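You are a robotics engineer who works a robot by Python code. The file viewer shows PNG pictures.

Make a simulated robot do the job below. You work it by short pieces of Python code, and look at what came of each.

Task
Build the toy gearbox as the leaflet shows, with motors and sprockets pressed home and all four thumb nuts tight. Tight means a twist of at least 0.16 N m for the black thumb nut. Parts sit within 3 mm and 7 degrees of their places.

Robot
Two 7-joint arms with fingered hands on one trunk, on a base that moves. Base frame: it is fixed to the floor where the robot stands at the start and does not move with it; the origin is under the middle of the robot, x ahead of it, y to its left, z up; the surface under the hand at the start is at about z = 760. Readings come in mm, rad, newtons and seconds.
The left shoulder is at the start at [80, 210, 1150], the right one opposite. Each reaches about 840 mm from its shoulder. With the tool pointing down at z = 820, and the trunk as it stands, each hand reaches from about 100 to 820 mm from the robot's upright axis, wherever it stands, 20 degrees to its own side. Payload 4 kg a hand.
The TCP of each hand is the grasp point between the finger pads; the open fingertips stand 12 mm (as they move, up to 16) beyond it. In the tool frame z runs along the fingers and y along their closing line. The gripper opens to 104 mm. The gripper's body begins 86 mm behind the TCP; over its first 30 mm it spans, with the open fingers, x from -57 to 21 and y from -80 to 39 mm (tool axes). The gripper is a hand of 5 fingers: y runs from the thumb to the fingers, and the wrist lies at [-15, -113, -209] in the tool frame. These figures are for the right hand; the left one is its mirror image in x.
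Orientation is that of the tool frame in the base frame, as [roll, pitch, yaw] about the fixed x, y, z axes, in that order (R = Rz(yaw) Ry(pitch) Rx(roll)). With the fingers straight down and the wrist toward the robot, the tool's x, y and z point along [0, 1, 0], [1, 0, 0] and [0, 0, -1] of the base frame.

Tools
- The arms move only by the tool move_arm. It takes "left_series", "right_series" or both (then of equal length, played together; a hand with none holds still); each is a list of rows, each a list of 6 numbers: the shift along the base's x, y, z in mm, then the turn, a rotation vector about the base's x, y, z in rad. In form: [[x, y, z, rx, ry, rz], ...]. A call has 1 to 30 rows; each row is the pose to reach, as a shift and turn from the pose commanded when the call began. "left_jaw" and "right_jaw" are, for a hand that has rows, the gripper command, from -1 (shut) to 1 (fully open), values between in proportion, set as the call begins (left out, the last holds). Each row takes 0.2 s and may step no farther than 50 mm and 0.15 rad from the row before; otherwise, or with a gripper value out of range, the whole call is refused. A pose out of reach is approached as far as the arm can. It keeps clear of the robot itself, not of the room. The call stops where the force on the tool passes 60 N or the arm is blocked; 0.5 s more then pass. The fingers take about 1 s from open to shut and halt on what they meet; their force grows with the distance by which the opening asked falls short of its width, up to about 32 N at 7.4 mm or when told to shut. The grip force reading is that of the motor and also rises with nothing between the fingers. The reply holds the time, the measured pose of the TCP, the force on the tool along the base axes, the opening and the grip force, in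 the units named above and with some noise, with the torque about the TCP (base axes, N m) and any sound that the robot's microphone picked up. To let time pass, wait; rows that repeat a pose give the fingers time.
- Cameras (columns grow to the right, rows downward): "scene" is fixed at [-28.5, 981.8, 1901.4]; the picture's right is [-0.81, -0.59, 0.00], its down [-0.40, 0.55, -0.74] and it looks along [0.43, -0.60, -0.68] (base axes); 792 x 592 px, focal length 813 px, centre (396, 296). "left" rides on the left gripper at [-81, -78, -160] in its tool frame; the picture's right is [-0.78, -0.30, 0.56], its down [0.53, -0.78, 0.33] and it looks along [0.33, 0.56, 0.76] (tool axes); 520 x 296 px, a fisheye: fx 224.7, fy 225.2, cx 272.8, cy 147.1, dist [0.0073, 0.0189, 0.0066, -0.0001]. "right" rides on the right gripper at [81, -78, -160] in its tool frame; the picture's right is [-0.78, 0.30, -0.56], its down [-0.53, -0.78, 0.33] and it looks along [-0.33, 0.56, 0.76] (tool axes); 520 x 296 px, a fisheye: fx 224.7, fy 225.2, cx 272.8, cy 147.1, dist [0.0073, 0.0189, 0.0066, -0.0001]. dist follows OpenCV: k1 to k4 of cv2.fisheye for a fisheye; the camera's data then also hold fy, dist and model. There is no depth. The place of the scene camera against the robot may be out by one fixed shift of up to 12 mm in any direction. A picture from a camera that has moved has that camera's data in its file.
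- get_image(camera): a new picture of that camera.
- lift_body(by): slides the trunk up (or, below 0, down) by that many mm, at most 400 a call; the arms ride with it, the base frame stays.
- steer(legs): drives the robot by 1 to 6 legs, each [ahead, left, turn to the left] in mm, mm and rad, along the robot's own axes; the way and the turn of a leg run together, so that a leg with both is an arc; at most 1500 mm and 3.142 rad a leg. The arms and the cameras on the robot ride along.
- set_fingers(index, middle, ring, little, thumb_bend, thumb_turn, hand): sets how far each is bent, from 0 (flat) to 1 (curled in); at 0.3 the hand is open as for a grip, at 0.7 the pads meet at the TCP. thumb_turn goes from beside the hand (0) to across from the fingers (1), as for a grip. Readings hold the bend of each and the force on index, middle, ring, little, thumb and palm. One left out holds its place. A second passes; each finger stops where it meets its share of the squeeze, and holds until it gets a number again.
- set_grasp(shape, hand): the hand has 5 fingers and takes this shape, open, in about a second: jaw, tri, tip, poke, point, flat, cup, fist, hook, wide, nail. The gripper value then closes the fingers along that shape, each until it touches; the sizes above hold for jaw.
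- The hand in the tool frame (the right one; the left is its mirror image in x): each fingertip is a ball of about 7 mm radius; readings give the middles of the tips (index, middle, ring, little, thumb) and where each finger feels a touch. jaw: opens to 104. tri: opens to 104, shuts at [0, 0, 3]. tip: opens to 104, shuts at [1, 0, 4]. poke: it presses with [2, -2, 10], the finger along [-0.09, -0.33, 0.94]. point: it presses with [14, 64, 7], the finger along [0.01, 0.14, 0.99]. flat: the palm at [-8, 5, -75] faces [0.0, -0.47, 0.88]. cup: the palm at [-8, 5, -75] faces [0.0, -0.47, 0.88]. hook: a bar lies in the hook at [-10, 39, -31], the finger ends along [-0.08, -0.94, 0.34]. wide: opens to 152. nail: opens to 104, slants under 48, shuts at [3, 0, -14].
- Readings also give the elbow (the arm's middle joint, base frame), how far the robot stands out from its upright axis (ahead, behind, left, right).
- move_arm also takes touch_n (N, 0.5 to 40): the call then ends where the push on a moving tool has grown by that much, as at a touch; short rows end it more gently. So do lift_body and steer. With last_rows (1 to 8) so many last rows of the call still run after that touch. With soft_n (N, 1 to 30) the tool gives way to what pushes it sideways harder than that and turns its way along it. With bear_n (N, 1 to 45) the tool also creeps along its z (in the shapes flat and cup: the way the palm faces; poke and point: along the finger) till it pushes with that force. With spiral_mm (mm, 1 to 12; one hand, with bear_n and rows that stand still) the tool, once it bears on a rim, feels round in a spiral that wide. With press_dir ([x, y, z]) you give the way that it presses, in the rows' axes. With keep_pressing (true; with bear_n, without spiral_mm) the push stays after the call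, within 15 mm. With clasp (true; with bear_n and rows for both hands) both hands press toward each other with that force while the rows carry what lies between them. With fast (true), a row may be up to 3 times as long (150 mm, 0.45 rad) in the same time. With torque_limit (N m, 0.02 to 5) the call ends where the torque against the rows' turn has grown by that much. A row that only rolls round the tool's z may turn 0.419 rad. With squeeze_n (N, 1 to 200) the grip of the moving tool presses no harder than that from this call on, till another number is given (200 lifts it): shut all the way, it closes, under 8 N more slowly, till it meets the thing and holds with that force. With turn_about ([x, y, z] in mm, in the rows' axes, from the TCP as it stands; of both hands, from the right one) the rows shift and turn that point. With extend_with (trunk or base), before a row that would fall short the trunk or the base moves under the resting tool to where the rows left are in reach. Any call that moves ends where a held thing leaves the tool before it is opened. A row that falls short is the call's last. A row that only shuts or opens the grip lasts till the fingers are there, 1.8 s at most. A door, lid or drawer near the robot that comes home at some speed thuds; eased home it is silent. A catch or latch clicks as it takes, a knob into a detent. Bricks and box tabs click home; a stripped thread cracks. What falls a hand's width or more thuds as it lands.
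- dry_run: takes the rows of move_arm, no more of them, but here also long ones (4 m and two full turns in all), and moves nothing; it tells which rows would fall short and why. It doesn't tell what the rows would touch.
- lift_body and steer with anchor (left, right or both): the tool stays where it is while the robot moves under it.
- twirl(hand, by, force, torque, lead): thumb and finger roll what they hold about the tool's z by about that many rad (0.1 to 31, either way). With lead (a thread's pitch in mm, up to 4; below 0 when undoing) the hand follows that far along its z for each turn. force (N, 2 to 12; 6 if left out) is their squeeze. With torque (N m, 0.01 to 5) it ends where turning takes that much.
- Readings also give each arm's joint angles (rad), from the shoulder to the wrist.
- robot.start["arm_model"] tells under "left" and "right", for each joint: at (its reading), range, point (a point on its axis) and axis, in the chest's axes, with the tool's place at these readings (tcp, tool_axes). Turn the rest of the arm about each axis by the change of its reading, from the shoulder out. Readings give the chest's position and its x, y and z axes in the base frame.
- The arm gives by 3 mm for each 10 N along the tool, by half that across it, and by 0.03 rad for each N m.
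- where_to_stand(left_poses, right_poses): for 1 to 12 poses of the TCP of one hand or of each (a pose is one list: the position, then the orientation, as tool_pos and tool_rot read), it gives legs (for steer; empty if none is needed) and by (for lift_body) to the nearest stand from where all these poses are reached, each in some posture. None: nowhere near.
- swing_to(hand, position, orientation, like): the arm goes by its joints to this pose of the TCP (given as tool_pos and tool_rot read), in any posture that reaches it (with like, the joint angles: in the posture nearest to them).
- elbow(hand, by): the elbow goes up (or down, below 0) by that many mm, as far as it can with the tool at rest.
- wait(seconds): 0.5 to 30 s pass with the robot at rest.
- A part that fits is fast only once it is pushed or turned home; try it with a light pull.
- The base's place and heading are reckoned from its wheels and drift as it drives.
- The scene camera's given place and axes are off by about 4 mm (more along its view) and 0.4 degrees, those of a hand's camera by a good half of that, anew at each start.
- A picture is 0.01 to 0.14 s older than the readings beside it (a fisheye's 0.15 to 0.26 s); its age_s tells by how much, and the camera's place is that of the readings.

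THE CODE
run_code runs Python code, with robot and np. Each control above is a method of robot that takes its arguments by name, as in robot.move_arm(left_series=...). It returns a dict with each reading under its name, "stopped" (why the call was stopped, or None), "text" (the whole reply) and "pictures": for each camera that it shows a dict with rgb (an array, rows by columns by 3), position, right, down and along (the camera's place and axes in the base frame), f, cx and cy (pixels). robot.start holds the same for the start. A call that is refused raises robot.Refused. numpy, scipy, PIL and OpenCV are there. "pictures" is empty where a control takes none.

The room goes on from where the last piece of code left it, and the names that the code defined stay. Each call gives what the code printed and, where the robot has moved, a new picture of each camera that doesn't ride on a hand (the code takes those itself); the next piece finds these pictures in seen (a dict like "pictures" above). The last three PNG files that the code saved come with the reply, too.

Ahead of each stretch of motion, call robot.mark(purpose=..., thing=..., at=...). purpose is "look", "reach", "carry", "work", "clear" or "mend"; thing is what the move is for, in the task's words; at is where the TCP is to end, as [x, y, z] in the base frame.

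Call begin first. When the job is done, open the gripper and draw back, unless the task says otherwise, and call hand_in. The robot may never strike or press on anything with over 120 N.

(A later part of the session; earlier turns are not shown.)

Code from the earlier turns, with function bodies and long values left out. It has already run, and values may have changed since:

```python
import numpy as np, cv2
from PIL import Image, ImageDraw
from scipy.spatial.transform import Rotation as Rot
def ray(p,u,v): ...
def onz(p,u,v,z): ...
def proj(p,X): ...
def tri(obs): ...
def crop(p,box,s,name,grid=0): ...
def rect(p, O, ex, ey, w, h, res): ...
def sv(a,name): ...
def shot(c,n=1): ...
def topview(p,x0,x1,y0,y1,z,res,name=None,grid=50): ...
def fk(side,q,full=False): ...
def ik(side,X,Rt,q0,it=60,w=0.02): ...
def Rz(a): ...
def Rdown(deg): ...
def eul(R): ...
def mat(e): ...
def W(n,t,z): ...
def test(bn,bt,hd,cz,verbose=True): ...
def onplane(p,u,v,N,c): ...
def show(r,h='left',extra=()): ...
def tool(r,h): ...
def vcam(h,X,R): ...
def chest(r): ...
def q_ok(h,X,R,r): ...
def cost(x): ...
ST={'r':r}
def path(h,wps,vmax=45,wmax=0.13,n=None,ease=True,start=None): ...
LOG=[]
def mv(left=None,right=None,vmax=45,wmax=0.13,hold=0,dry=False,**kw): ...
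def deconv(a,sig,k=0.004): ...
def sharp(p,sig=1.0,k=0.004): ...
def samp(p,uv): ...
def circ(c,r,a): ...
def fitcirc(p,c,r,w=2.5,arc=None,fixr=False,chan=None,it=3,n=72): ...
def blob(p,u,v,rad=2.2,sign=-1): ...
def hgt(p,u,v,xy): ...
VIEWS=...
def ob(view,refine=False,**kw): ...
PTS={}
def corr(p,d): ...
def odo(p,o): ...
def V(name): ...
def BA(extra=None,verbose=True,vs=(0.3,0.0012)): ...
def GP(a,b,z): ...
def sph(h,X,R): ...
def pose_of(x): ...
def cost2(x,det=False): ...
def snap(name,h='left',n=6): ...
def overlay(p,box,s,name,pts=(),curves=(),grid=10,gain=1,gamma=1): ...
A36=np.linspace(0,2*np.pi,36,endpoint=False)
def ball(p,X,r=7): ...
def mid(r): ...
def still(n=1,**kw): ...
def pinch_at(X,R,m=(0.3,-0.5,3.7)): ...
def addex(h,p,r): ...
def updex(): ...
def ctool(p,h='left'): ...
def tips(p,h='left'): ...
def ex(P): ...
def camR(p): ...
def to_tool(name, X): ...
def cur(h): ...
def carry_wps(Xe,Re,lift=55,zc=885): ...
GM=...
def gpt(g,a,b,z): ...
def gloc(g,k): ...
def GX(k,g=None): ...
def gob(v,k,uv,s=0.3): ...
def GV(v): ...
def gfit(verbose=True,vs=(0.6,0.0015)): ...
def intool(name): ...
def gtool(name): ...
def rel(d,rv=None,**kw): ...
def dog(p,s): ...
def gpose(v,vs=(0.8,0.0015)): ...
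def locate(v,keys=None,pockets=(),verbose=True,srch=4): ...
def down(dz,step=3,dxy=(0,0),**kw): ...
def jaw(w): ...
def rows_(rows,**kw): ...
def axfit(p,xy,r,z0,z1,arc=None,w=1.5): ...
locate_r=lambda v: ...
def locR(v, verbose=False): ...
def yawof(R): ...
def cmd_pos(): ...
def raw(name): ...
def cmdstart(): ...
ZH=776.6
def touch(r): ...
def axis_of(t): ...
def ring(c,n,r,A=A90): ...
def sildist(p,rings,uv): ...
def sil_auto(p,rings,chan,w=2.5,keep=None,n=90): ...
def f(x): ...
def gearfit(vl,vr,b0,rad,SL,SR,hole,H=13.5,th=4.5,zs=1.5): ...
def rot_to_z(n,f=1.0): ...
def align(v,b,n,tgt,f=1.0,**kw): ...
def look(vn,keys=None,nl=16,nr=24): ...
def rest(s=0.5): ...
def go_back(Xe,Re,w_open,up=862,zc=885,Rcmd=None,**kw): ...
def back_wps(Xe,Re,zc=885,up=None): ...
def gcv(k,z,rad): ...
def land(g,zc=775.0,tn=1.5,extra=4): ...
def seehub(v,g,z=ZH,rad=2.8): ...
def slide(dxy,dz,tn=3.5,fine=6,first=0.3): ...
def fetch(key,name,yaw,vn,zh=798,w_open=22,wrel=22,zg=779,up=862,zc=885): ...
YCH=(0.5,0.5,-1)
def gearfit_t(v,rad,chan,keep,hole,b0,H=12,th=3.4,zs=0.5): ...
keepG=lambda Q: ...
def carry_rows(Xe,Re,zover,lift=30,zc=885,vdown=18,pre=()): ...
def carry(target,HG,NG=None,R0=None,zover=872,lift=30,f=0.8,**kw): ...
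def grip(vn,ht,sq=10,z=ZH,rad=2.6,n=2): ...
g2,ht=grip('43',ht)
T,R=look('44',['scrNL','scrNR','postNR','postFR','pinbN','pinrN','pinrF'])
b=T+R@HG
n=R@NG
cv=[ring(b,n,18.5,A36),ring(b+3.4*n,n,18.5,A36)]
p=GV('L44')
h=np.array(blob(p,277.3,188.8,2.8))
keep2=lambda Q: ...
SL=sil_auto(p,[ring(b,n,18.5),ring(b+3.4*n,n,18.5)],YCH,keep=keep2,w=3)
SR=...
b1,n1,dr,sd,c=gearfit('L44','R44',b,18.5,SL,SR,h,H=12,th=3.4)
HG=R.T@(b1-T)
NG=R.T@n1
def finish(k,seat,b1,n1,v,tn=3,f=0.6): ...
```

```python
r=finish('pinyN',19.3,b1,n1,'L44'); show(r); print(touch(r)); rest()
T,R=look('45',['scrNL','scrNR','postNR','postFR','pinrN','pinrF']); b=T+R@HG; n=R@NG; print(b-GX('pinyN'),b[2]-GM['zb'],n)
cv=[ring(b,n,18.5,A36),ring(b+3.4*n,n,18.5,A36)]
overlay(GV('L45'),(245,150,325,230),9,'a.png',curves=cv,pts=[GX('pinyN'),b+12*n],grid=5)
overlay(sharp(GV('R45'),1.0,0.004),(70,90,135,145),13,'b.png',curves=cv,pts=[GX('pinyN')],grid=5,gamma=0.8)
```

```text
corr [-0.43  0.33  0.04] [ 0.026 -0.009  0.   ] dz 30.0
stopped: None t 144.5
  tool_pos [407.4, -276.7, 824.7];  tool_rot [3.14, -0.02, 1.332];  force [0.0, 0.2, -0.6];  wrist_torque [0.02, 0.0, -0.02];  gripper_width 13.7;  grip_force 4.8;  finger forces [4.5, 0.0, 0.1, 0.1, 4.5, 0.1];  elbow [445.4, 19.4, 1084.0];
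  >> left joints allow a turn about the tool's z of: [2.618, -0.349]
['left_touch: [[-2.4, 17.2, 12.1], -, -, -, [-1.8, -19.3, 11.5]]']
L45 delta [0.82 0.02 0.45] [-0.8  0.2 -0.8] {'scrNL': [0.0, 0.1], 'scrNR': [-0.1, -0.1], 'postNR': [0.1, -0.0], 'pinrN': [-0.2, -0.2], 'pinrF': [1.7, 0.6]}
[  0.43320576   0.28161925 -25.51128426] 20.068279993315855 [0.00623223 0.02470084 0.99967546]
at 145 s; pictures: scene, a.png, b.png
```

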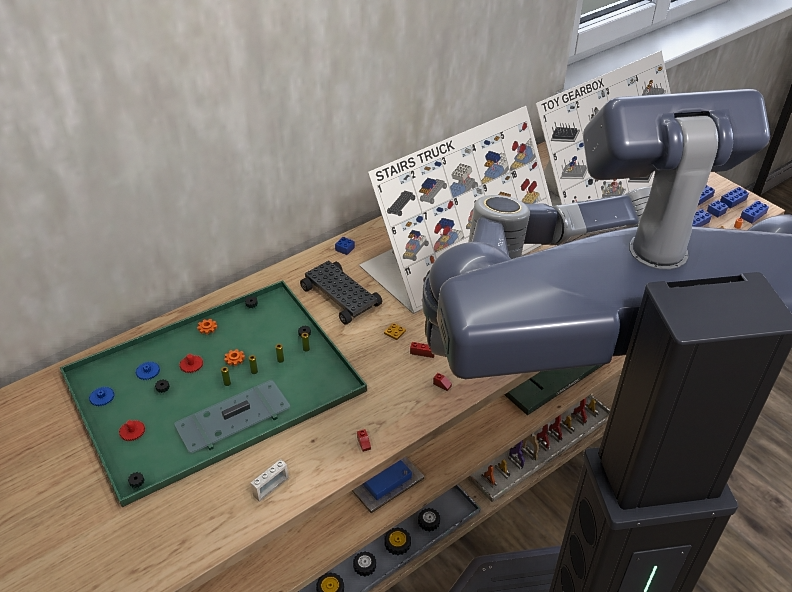

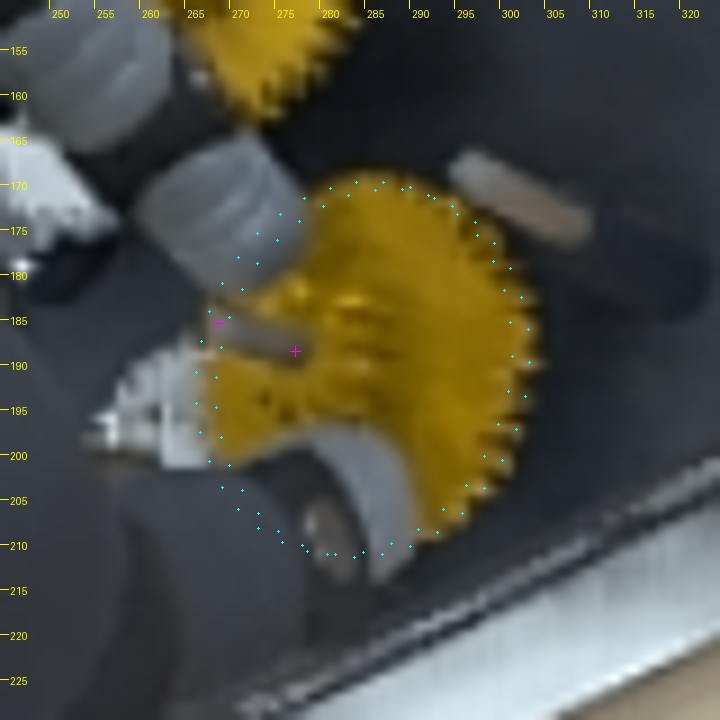

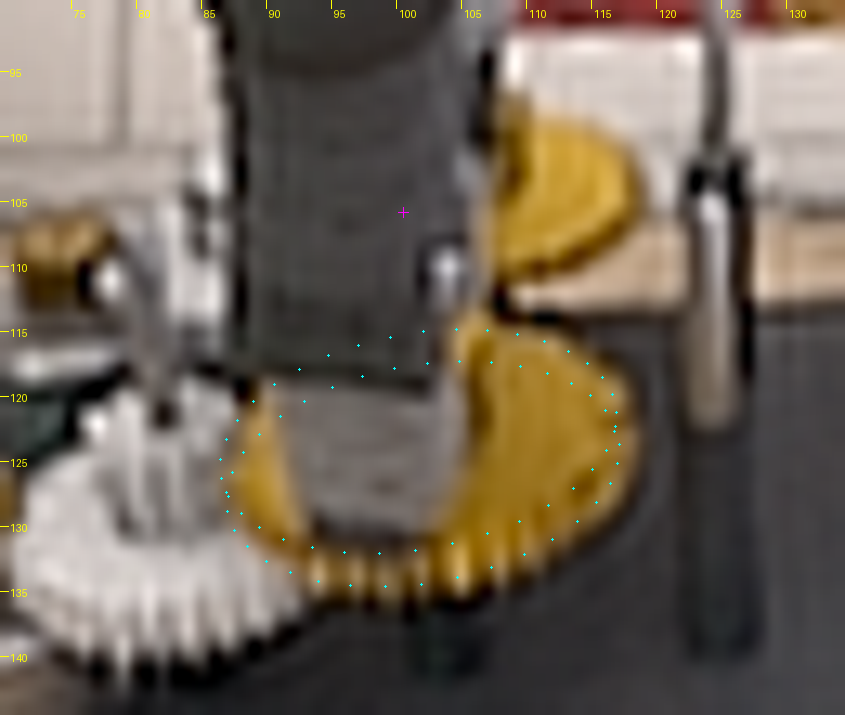

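```python
fetch('blueA','first blue gear',6,'46',w_open=30,wrel=29)
g,ht=seehub('L46',PTS['blueA']); print(g,ht); p=raw('L46'); t=tips(L46)
overlay(p,(235,140,345,250),6,'a.png',pts=[g],curves=[ball(p,t[0]),ball(p,t[4]),circ(np.r_[g[:2],767.6],21,A36)],gamma=0.8)
overlay(sharp(GV('R46'),1.0,0.004),(65,85,135,150),12,'b.png',curves=gcv('pinyF',19,18.5)+gcv('pinyN',19,18.5),grid=5,gamma=0.8)
if np.linalg.norm(g[:2]-PTS['blueA'][:2])<4:
    r=land(g); show(r,extra=('fingertips',)); print(touch(r))
    snap('L47',n=10); g2,ht=seehub('L47',g); print(g2,ht)
    overlay(raw('L47'),(250,155,310,220),10,'c.png',pts=[g2],curves=[circ(np.r_[g2[:2],767.6],21,A36)],gamma=0.8)
```

```text
stopped: None t 152.8
  tool_pos [943.8, 408.1, 801.7];  tool_rot [-3.14, -0.006, 1.674];  force [0.3, 1.1, -0.1];  wrist_torque [-0.02, 0.0, 0.0];  gripper_width 30.7;  grip_force 0.0;  finger forces [0.0, 0.1, 0.0, 0.0, 0.0, 0.0];  elbow [552.1, 495.4, 1097.3];
[944.59399468 411.98391874 776.6       ] [ 3.18005783  1.03329502 26.97120773]
stopped: stopped in row 6 (left hand): the force on the tool changed by as much as was asked; the commanded pose now lies on the row's line, as far along as the tool got t 154.8
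  tool_pos [946.8, 413.3, 777.5];  tool_rot [-3.138, -0.005, 1.674];  force [-0.2, -0.6, 0.7];  wrist_torque [0.0, 0.01, 0.02];  gripper_width 31.2;  grip_force 0.1;  finger forces [0.1, 0.1, 0.0, 0.0, 0.7, 0.0];  elbow [554.8, 490.6, 1089.3];  fingertips [[0.4, 21.2, 4.2], [8.8, -4.1, -46.9], [24.7, -7.1, -55.4], [35.9, -8.7, -62.5], [-0.1, -22.6, 3.0]];
  >> left joints allow a turn about the tool's z of: [0.873, -1.222]
  >> stopped in row 6 (left hand): the force on the tool changed by as much as was asked; the commanded pose now lies on the row's line, as far along as the tool got
['left_touch: [-, -, -, -, [-0.2, -21.7, 9.4]]']
[943.34693792 412.22752979 776.6       ] [-1.81719497 -2.17245113  1.61487688]
at 155 s; pictures: scene, a.png, b.png, c.png
```

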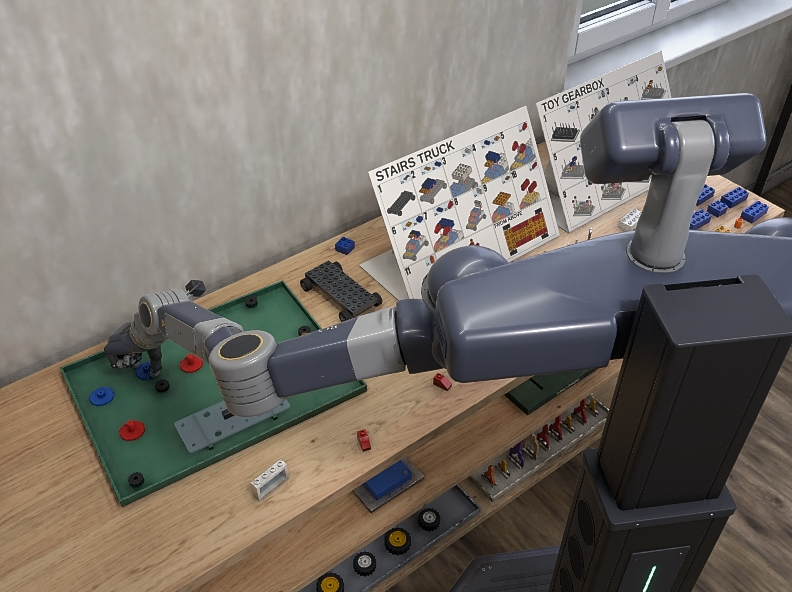

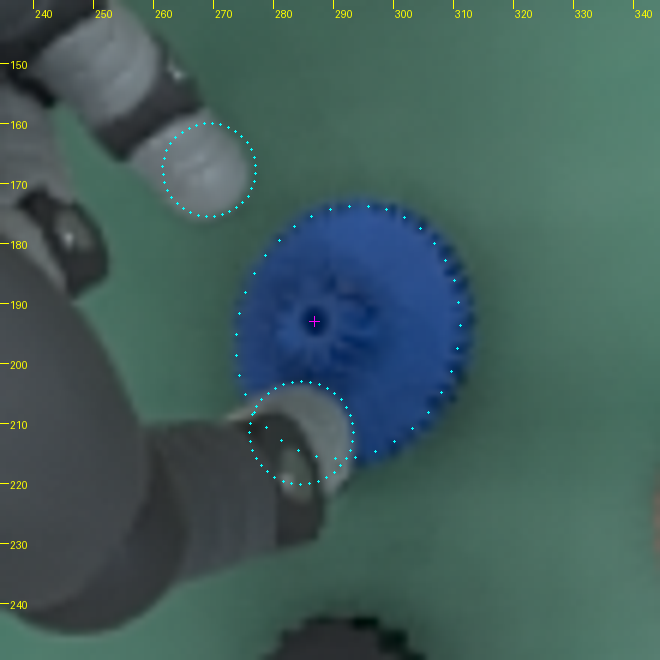

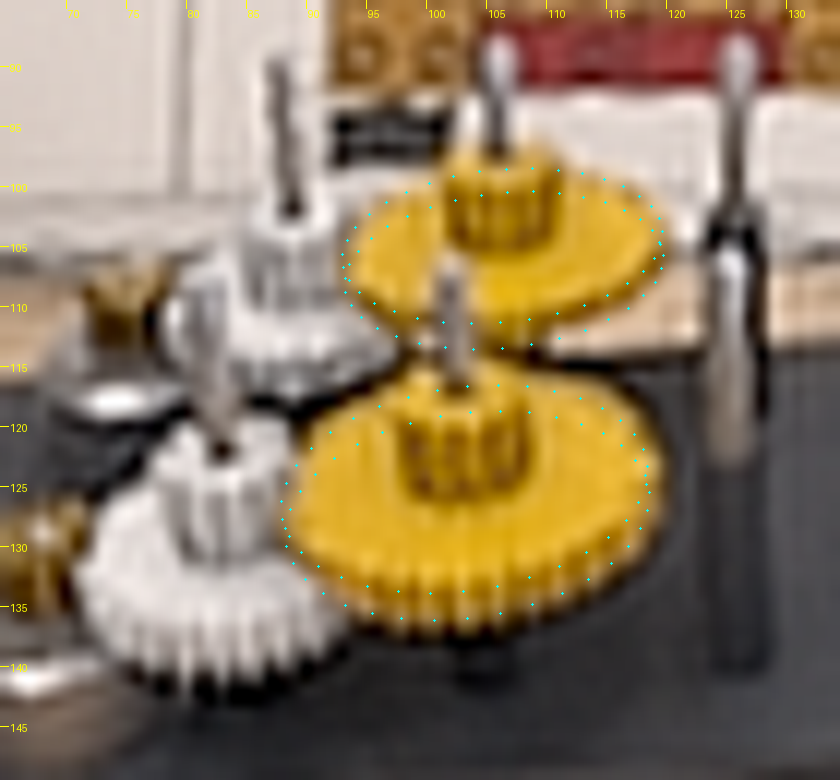

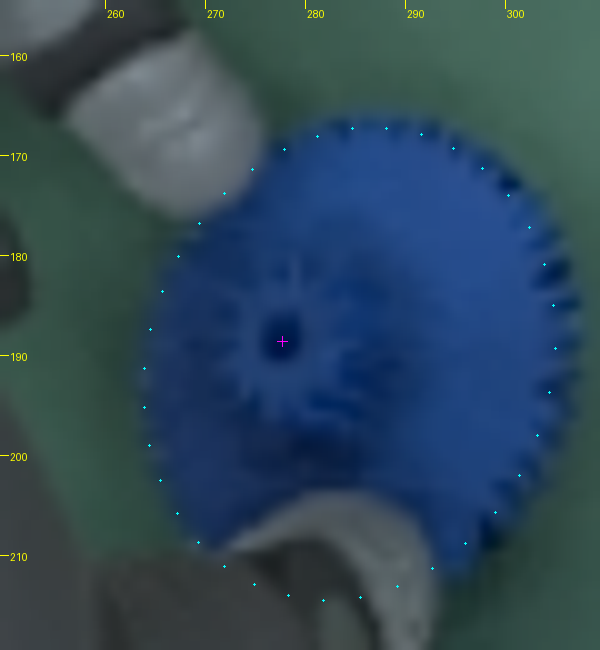

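```python
g2,ht=grip('48',ht); print(g2,ht)
overlay(raw('L48'),(250,155,315,220),10,'c.png',pts=[g2],curves=[circ(np.r_[g2[:2],767.6],21,A36)],gamma=0.8)
```

```text
stopped: None t 156.2
  tool_pos [946.7, 413.3, 779.0];  tool_rot [-3.14, -0.006, 1.674];  force [0.1, 0.3, 1.9];  wrist_torque [-0.07, -0.05, 0.05];  gripper_width 21.5;  grip_force 10.1;  finger forces [9.8, 0.1, 0.0, 0.0, 8.6, 0.0];  elbow [554.8, 490.6, 1089.3];  fingertips [[-0.7, 17.6, 4.4], [8.8, -3.4, -52.3], [25.4, -6.1, -61.0], [35.2, -7.3, -66.1], [0.9, -20.4, 2.8]];
['left_touch: [[-1.9, 19.0, 11.3], -, -, -, [2.2, -22.2, 11.5]]']
[942.46776012 411.89773885 776.6       ] [-2.01121927 -3.03724903  2.04920315]
at 156 s; pictures: scene, c.png
```

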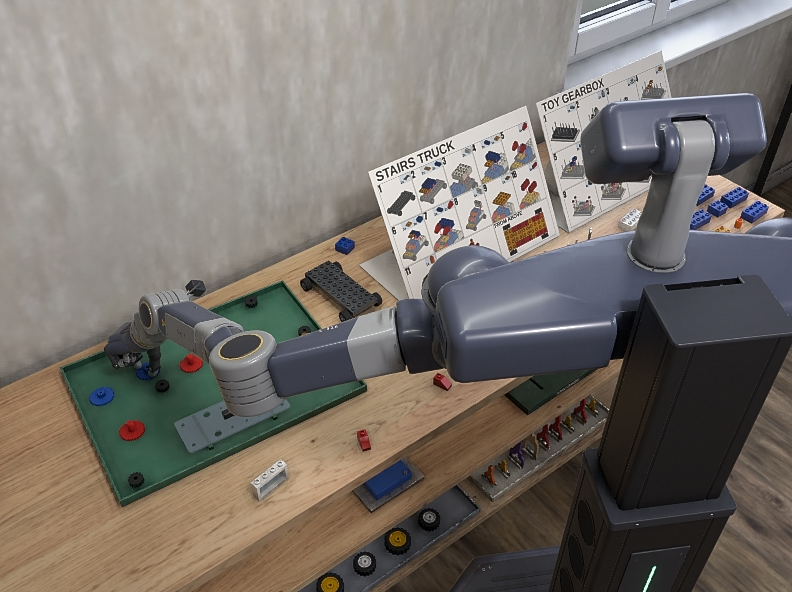

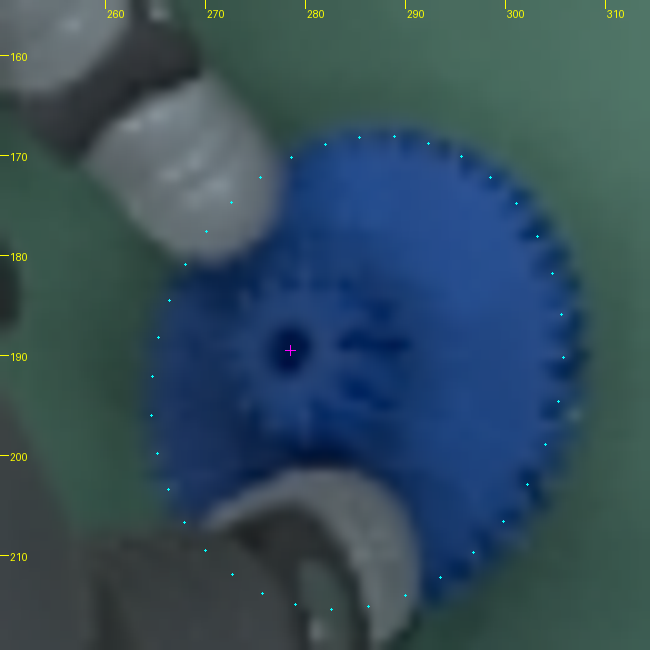

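```python
robot.mark(purpose='carry',thing='first blue gear to its far pin',at=[449,-315,828])
HG=ht+[0.4,0.4,12.5]; NG=np.array([0,0,-1.]); BCH=(-.5,-.5,1)
r=carry(GX('pinbF')+[0,0,7],HG,None,lift=35,pre=(2,6,14))
T,R=look('49',['scrNL','scrNR','postNR','postFR','postNL','pinbN','pinrN']); b=T+R@HG; n=R@NG; print(b-GX('pinbF'),n)
cv=[ring(b,n,21.2,A36),ring(b+3.4*n,n,21.2,A36)]
overlay(GV('L49'),(255,160,315,220),13,'a.png',curves=cv,pts=[b+12*n],grid=5,gamma=0.8)
overlay(sharp(GV('R49'),1.0,0.004),(97,60,152,105),17,'b.png',curves=cv,pts=[GX('pinbF')],grid=5)
```

```text
stopped: None t 163.5
  tool_pos [452.3, -315.5, 855.3];  tool_rot [-3.141, 0.004, 1.325];  force [0.2, 0.4, -0.4];  wrist_torque [0.05, 0.04, -0.02];  gripper_width 18.6;  grip_force 4.3;  finger forces [3.8, 0.0, 0.0, 0.1, 3.7, 0.1];  elbow [440.0, 15.0, 1101.8];  fingertips [[-0.1, 18.2, 4.2], [7.8, -2.5, -56.4], [24.7, -4.3, -63.9], [36.7, -5.0, -69.5], [-0.4, -18.2, 3.6]];
L49 delta [ 0.72 -0.01 -0.42] [0.2 0.6 1. ] {'scrNL': [-0.0, -0.0], 'scrNR': [-0.0, 0.1], 'postNR': [0.1, 0.1], 'postFR': [0.1, -0.2], 'pinbN': [0.1, -0.1], 'pinrN': [-0.0, -0.1]}
[ 1.23012526 -0.46236683  6.17661657] [0.00161772 0.00111395 0.99999807]
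at 164 s; pictures: scene, a.png, b.png
```

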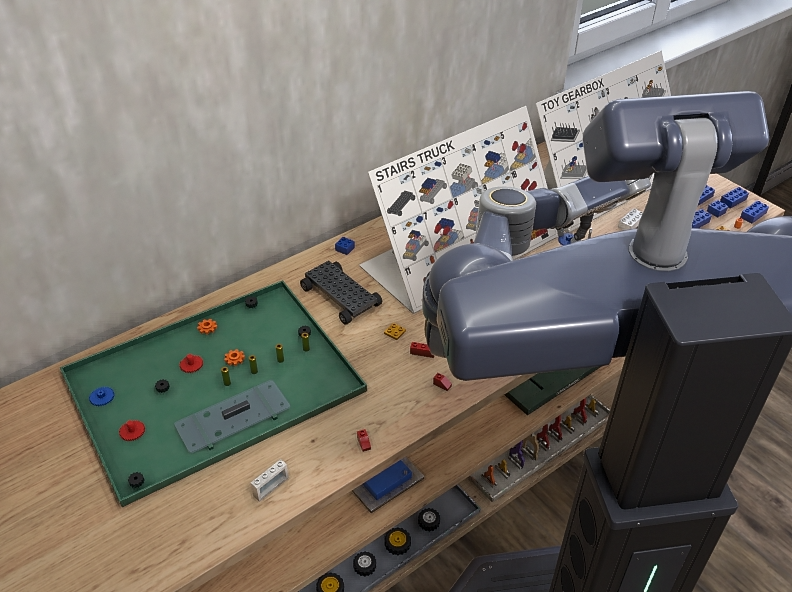

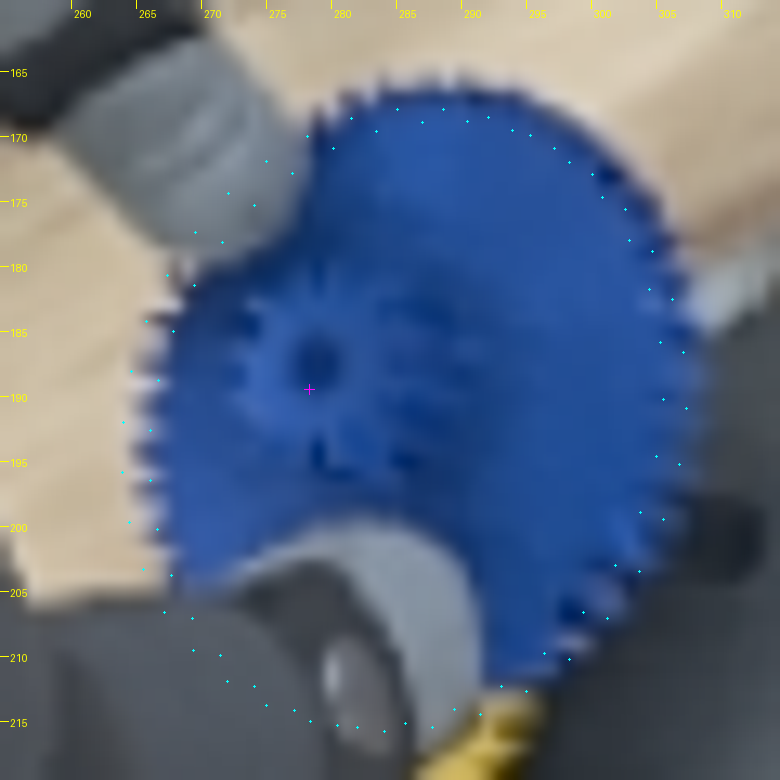

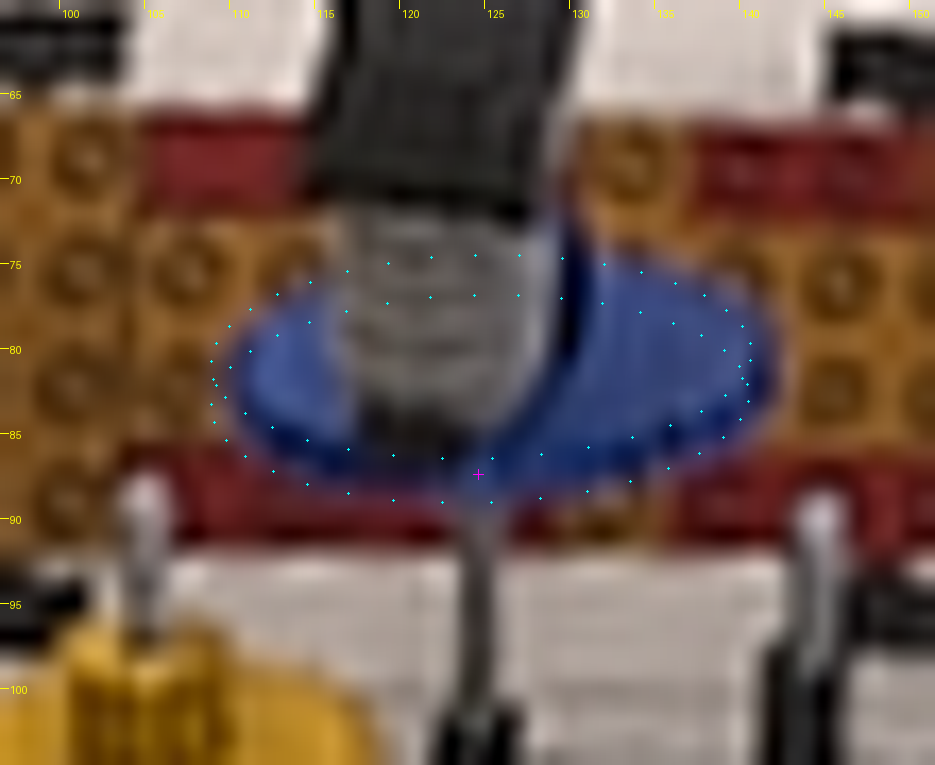

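```python
def autofit(vl,vr,b,n,rad,chan,h0,keepL,keepR,H=12,th=3.4,hrad=2.8):
    p=GV(vl); q=sharp(GV(vr),1.0,0.01); h=None if h0 is None else np.array(blob(p,*h0,hrad)); b0=b.copy()
    for it in range(3):
        rg=[ring(b,n,rad),ring(b+th*n,n,rad)]
        SL=sil_auto(p,rg,chan,keep=keepL,w=3.5 if it==0 else 2.5); SR=sil_auto(q,rg,chan,keep=keepR,w=3.5 if it==0 else 2.5,n=60)
        b,n,dr,sd,c=gearfit(vl,vr,np.r_[b[:2],b0[2]],rad,SL,SR,h,H=H,th=th)
    print('fit',n.round(3),round(dr,2),sd,c,len(SL),len(SR))
    cv=[ring(b,n,rad+dr,A36),ring(b+th*n,n,rad+dr,A36)]; u,v=np.round(proj(q,b)).astype(int)
    im1=overlay(p,(255,160,315,220),11,None,curves=cv,pts=[b+H*n],grid=5,gamma=0.8); im2=overlay(q,(u-26,v-24,u+26,v+20),15,None,curves=cv,grid=5)
    for im,S_,o,s in((im1,SL,(255,160),11),(im2,SR,(u-26,v-24),15)):
        d=ImageDraw.Draw(im)
        for uv in S_: x,y=(uv-o+.5)*s; d.ellipse([x-2,y-2,x+2,y+2],fill=(255,255,0))
    im=Image.new('RGB',(im1.width+im2.width,660)); im.paste(im1,(0,0)); im.paste(im2,(im1.width,0)); im.save('a.png')
    return b,n
keepB=lambda Q:((Q[:,0]>280)&(Q[:,1]<210))|((Q[:,0]<270)&(Q[:,1]>183)&(Q[:,1]<203))
b1,n1=autofit('L49','R49',b,n,21.2,BCH,(279,187.5),keepB,lambda Q:(Q[:,0]<116)|(Q[:,0]>132)|(Q[:,1]>87)); print(b1-GX('pinbF'))
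HG=R.T@(b1-T); NG=R.T@n1
```

```text
fit [-0.004  0.034  0.999] 0.05 [0.23 0.14 0.27 1.52 1.26 0.13] 3.9 55 41
[ 1.80112544 -2.31935793  6.07010045]
at 164 s; pictures: a.png
```

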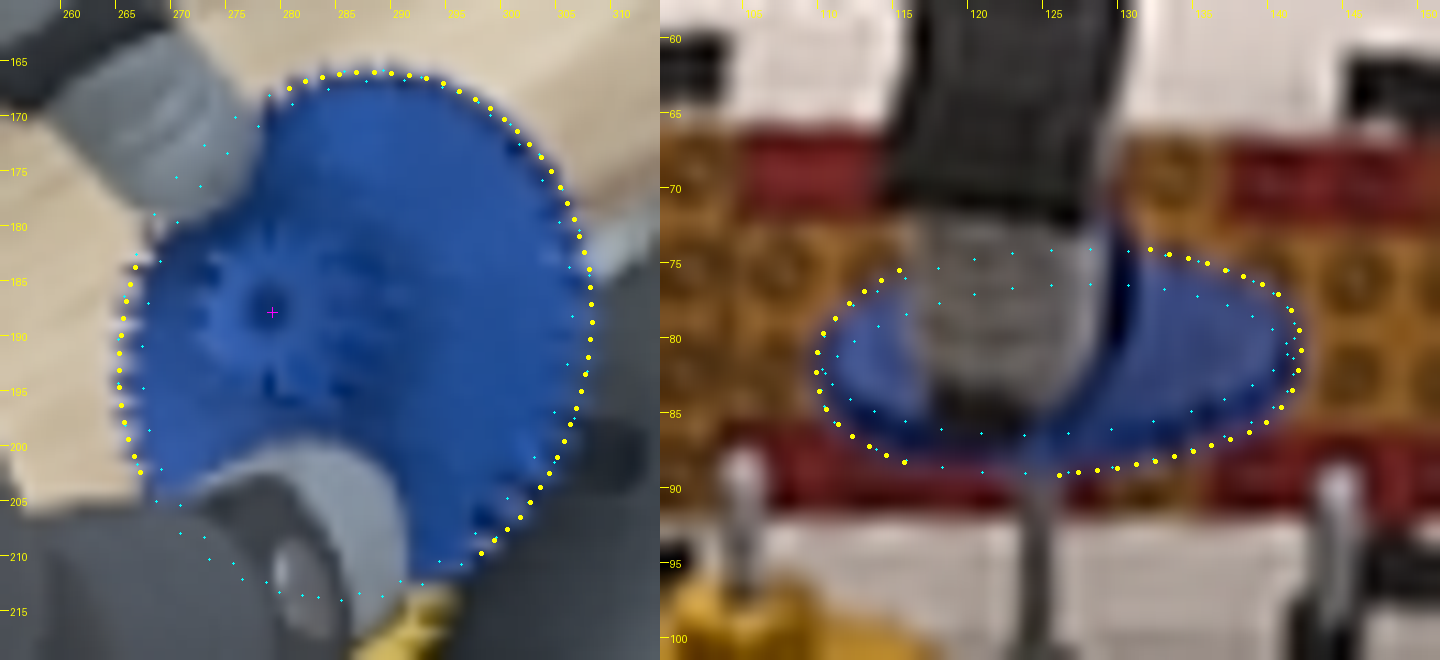

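```python
def seatcheck(vn,k,rad,keys,th=3.4):
    T,R=look(vn,keys); b=T+R@HG; n=R@NG; print(b-GX(k),b[2]-GM['zb'],n)
    cv=[ring(b,n,rad,A36),ring(b+th*n,n,rad,A36)]; q=sharp(GV('R'+vn),1.0,0.004); u,v=np.round(proj(q,b)).astype(int)
    im1=overlay(GV('L'+vn),(245,150,325,230),8,None,curves=cv,pts=[GX(k)],gamma=0.8); im2=overlay(q,(u-35,v-30,u+35,v+23),12,None,curves=cv,gamma=0.8)
    im=Image.new('RGB',(im1.width+im2.width,640)); im.paste(im1,(0,0)); im.paste(im2,(im1.width,0)); im.save('b.png')
    return b,n
KB=['scrNL','scrNR','postNR','postFR','pinbN','pinrN']
r=align('L49',b1,n1,GX('pinbF')+[0,0,3],f=0.6); r=rest()
T,R=look('50',KB); b=T+R@HG; n=R@NG; print(b-GX('pinbF'),n,blob(GV('L50'),279,187.5,2.8),proj(GV('L50'),b+12*n))
if np.linalg.norm((b-GX('pinbF'))[:2])<1.3:
    r=finish('pinbF',25,b,n,'L50',f=0); show(r); print(touch(r)); rest()
    b,n=seatcheck('51','pinbF',21.2,KB)
```

```text
align [-1.77  2.02 -3.02] [0.02  0.002 0.   ]
L50 delta [-0.24  0.69  0.56] [ 0.1  0.7 -0.2] {'scrNL': [0.1, -0.1], 'scrNR': [0.0, 0.1], 'postNR': [0.0, 0.1], 'postFR': [-0.3, -0.2], 'pinbN': [0.1, 0.2], 'pinrN': [-0.9, -0.3]}
[-0.07766672  0.22970756  3.78880031] [-0.00138347  0.01581884  0.99987392] (np.float64(277.0961414579113), np.float64(184.49658070798418)) [279.29762319 187.90442904]
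corr [ 0.08 -0.23  0.  ] [0. 0. 0.] dz 24.4
stopped: stopped in row 1 (left hand): the held thing left the tool; the commanded pose is now the measured one t 165.5
  tool_pos [450.5, -312.9, 854.7];  tool_rot [-3.134, -0.017, 1.326];  force [-0.2, 0.4, -0.1];  wrist_torque [0.02, 0.0, 0.0];  gripper_width 0.0;  grip_force 10.6;  finger forces [0.0, 0.0, 0.1, 0.0, 0.0, 0.0];  elbow [435.5, 11.5, 1100.6];
  >> left joints allow a turn about the tool's z of: [2.269, -0.175]
  >> stopped in row 1 (left hand): the held thing left the tool; the commanded pose is now the measured one
[]
L51 delta [-0.31  0.74  0.63] [ 0.1  0.8 -0.2] {'scrNL': [0.1, -0.1], 'scrNR': [0.0, 0.1], 'postNR': [-0.0, 0.1], 'postFR': [-0.2, -0.2], 'pinbN': [0.0, 0.1], 'pinrN': [-0.3, -0.1]}
[-0.02583736  0.3451302   3.66781506] 49.247379314780346 [-0.00145004  0.0157554   0.99987482]
at 168 s; pictures: scene, b.png
```

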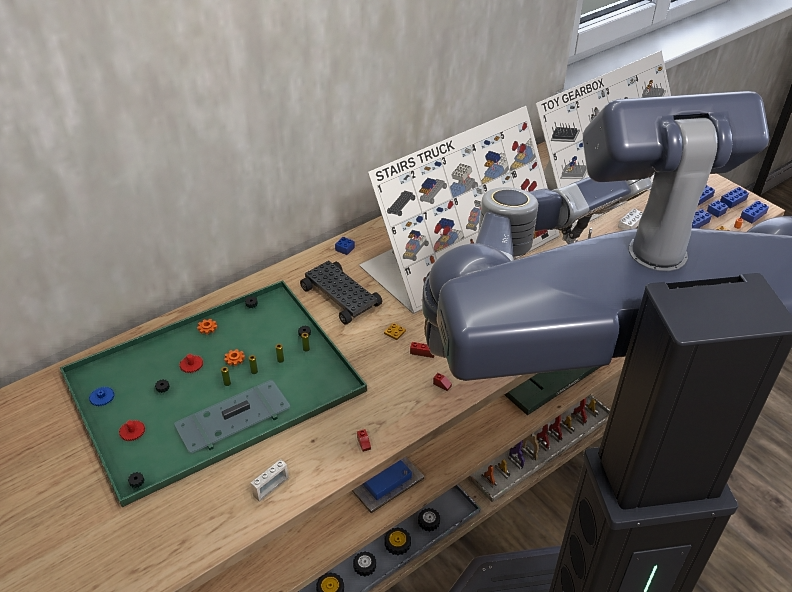

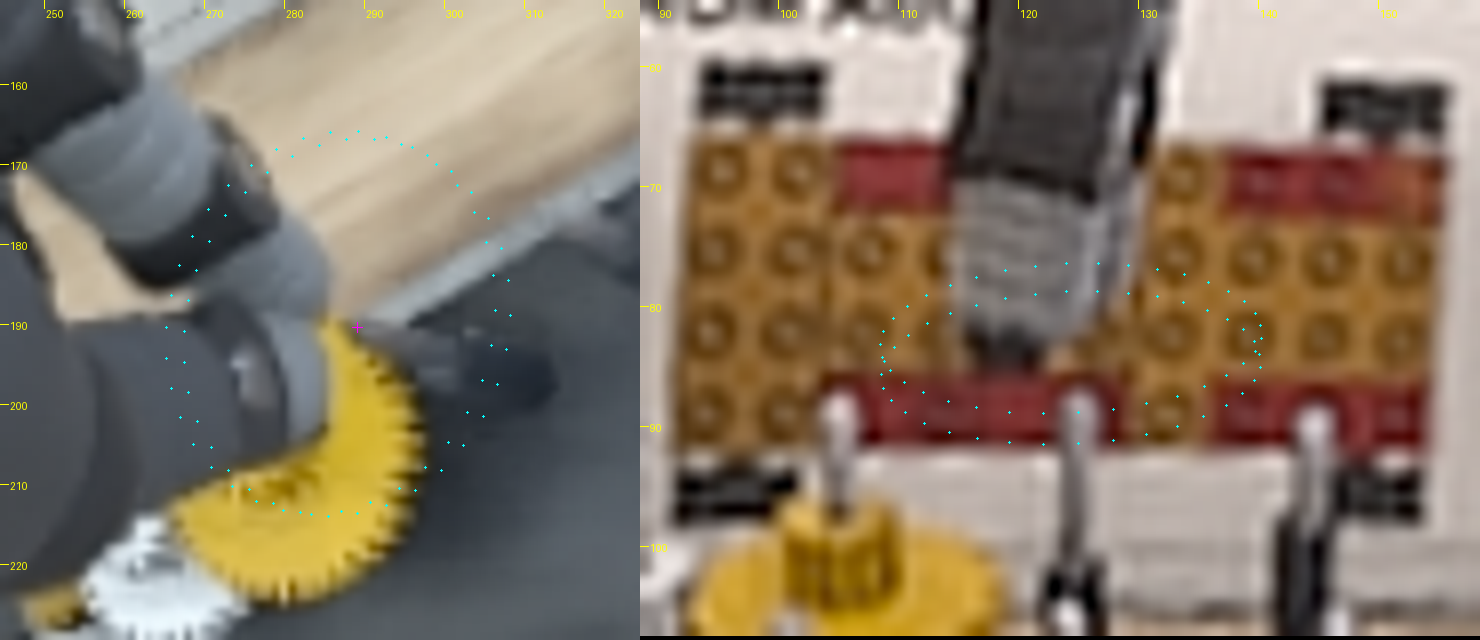

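```python
for q in LOG[-3:]: print(q['time'],q['left_gripper_width'],q['left_grip_force'],q['left_finger forces'],[l for l in q['text'].split('\n') if 'heard' in l])
print(ST['r']['text'][-200:])
crop(L51,(0,0,520,296),3,'a.png',20); crop(sharp(R51,1.0,0.005),(0,0,520,296),3,'b.png',20); crop(L50,(230,100,520,296),5,'c.png',20)
```

```text
163.0 18.6 4.5 [3.8, 0.2, 0.1, 0.1, 3.7, 0.0] []
164.2 17.5 4.8 [0.1, 0.0, 0.0, 0.1, 0.0, 0.0] []
165.5 0.0 10.6 [0.0, 0.0, 0.1, 0.0, 0.0, 0.0] []
ading: [132.1, 202.9, -0.802]
stands out: [639.0, 270.0, 296.0, 447.0]
chest position: [130.3, 200.9, 1145.9]
chest axes: [[0.6957, -0.7183, -0.0025], [0.7183, 0.6957, 0.0013], [0.0009, -0.0027, 1.0]]
at 168 s; pictures: a.png, b.png, c.png
```

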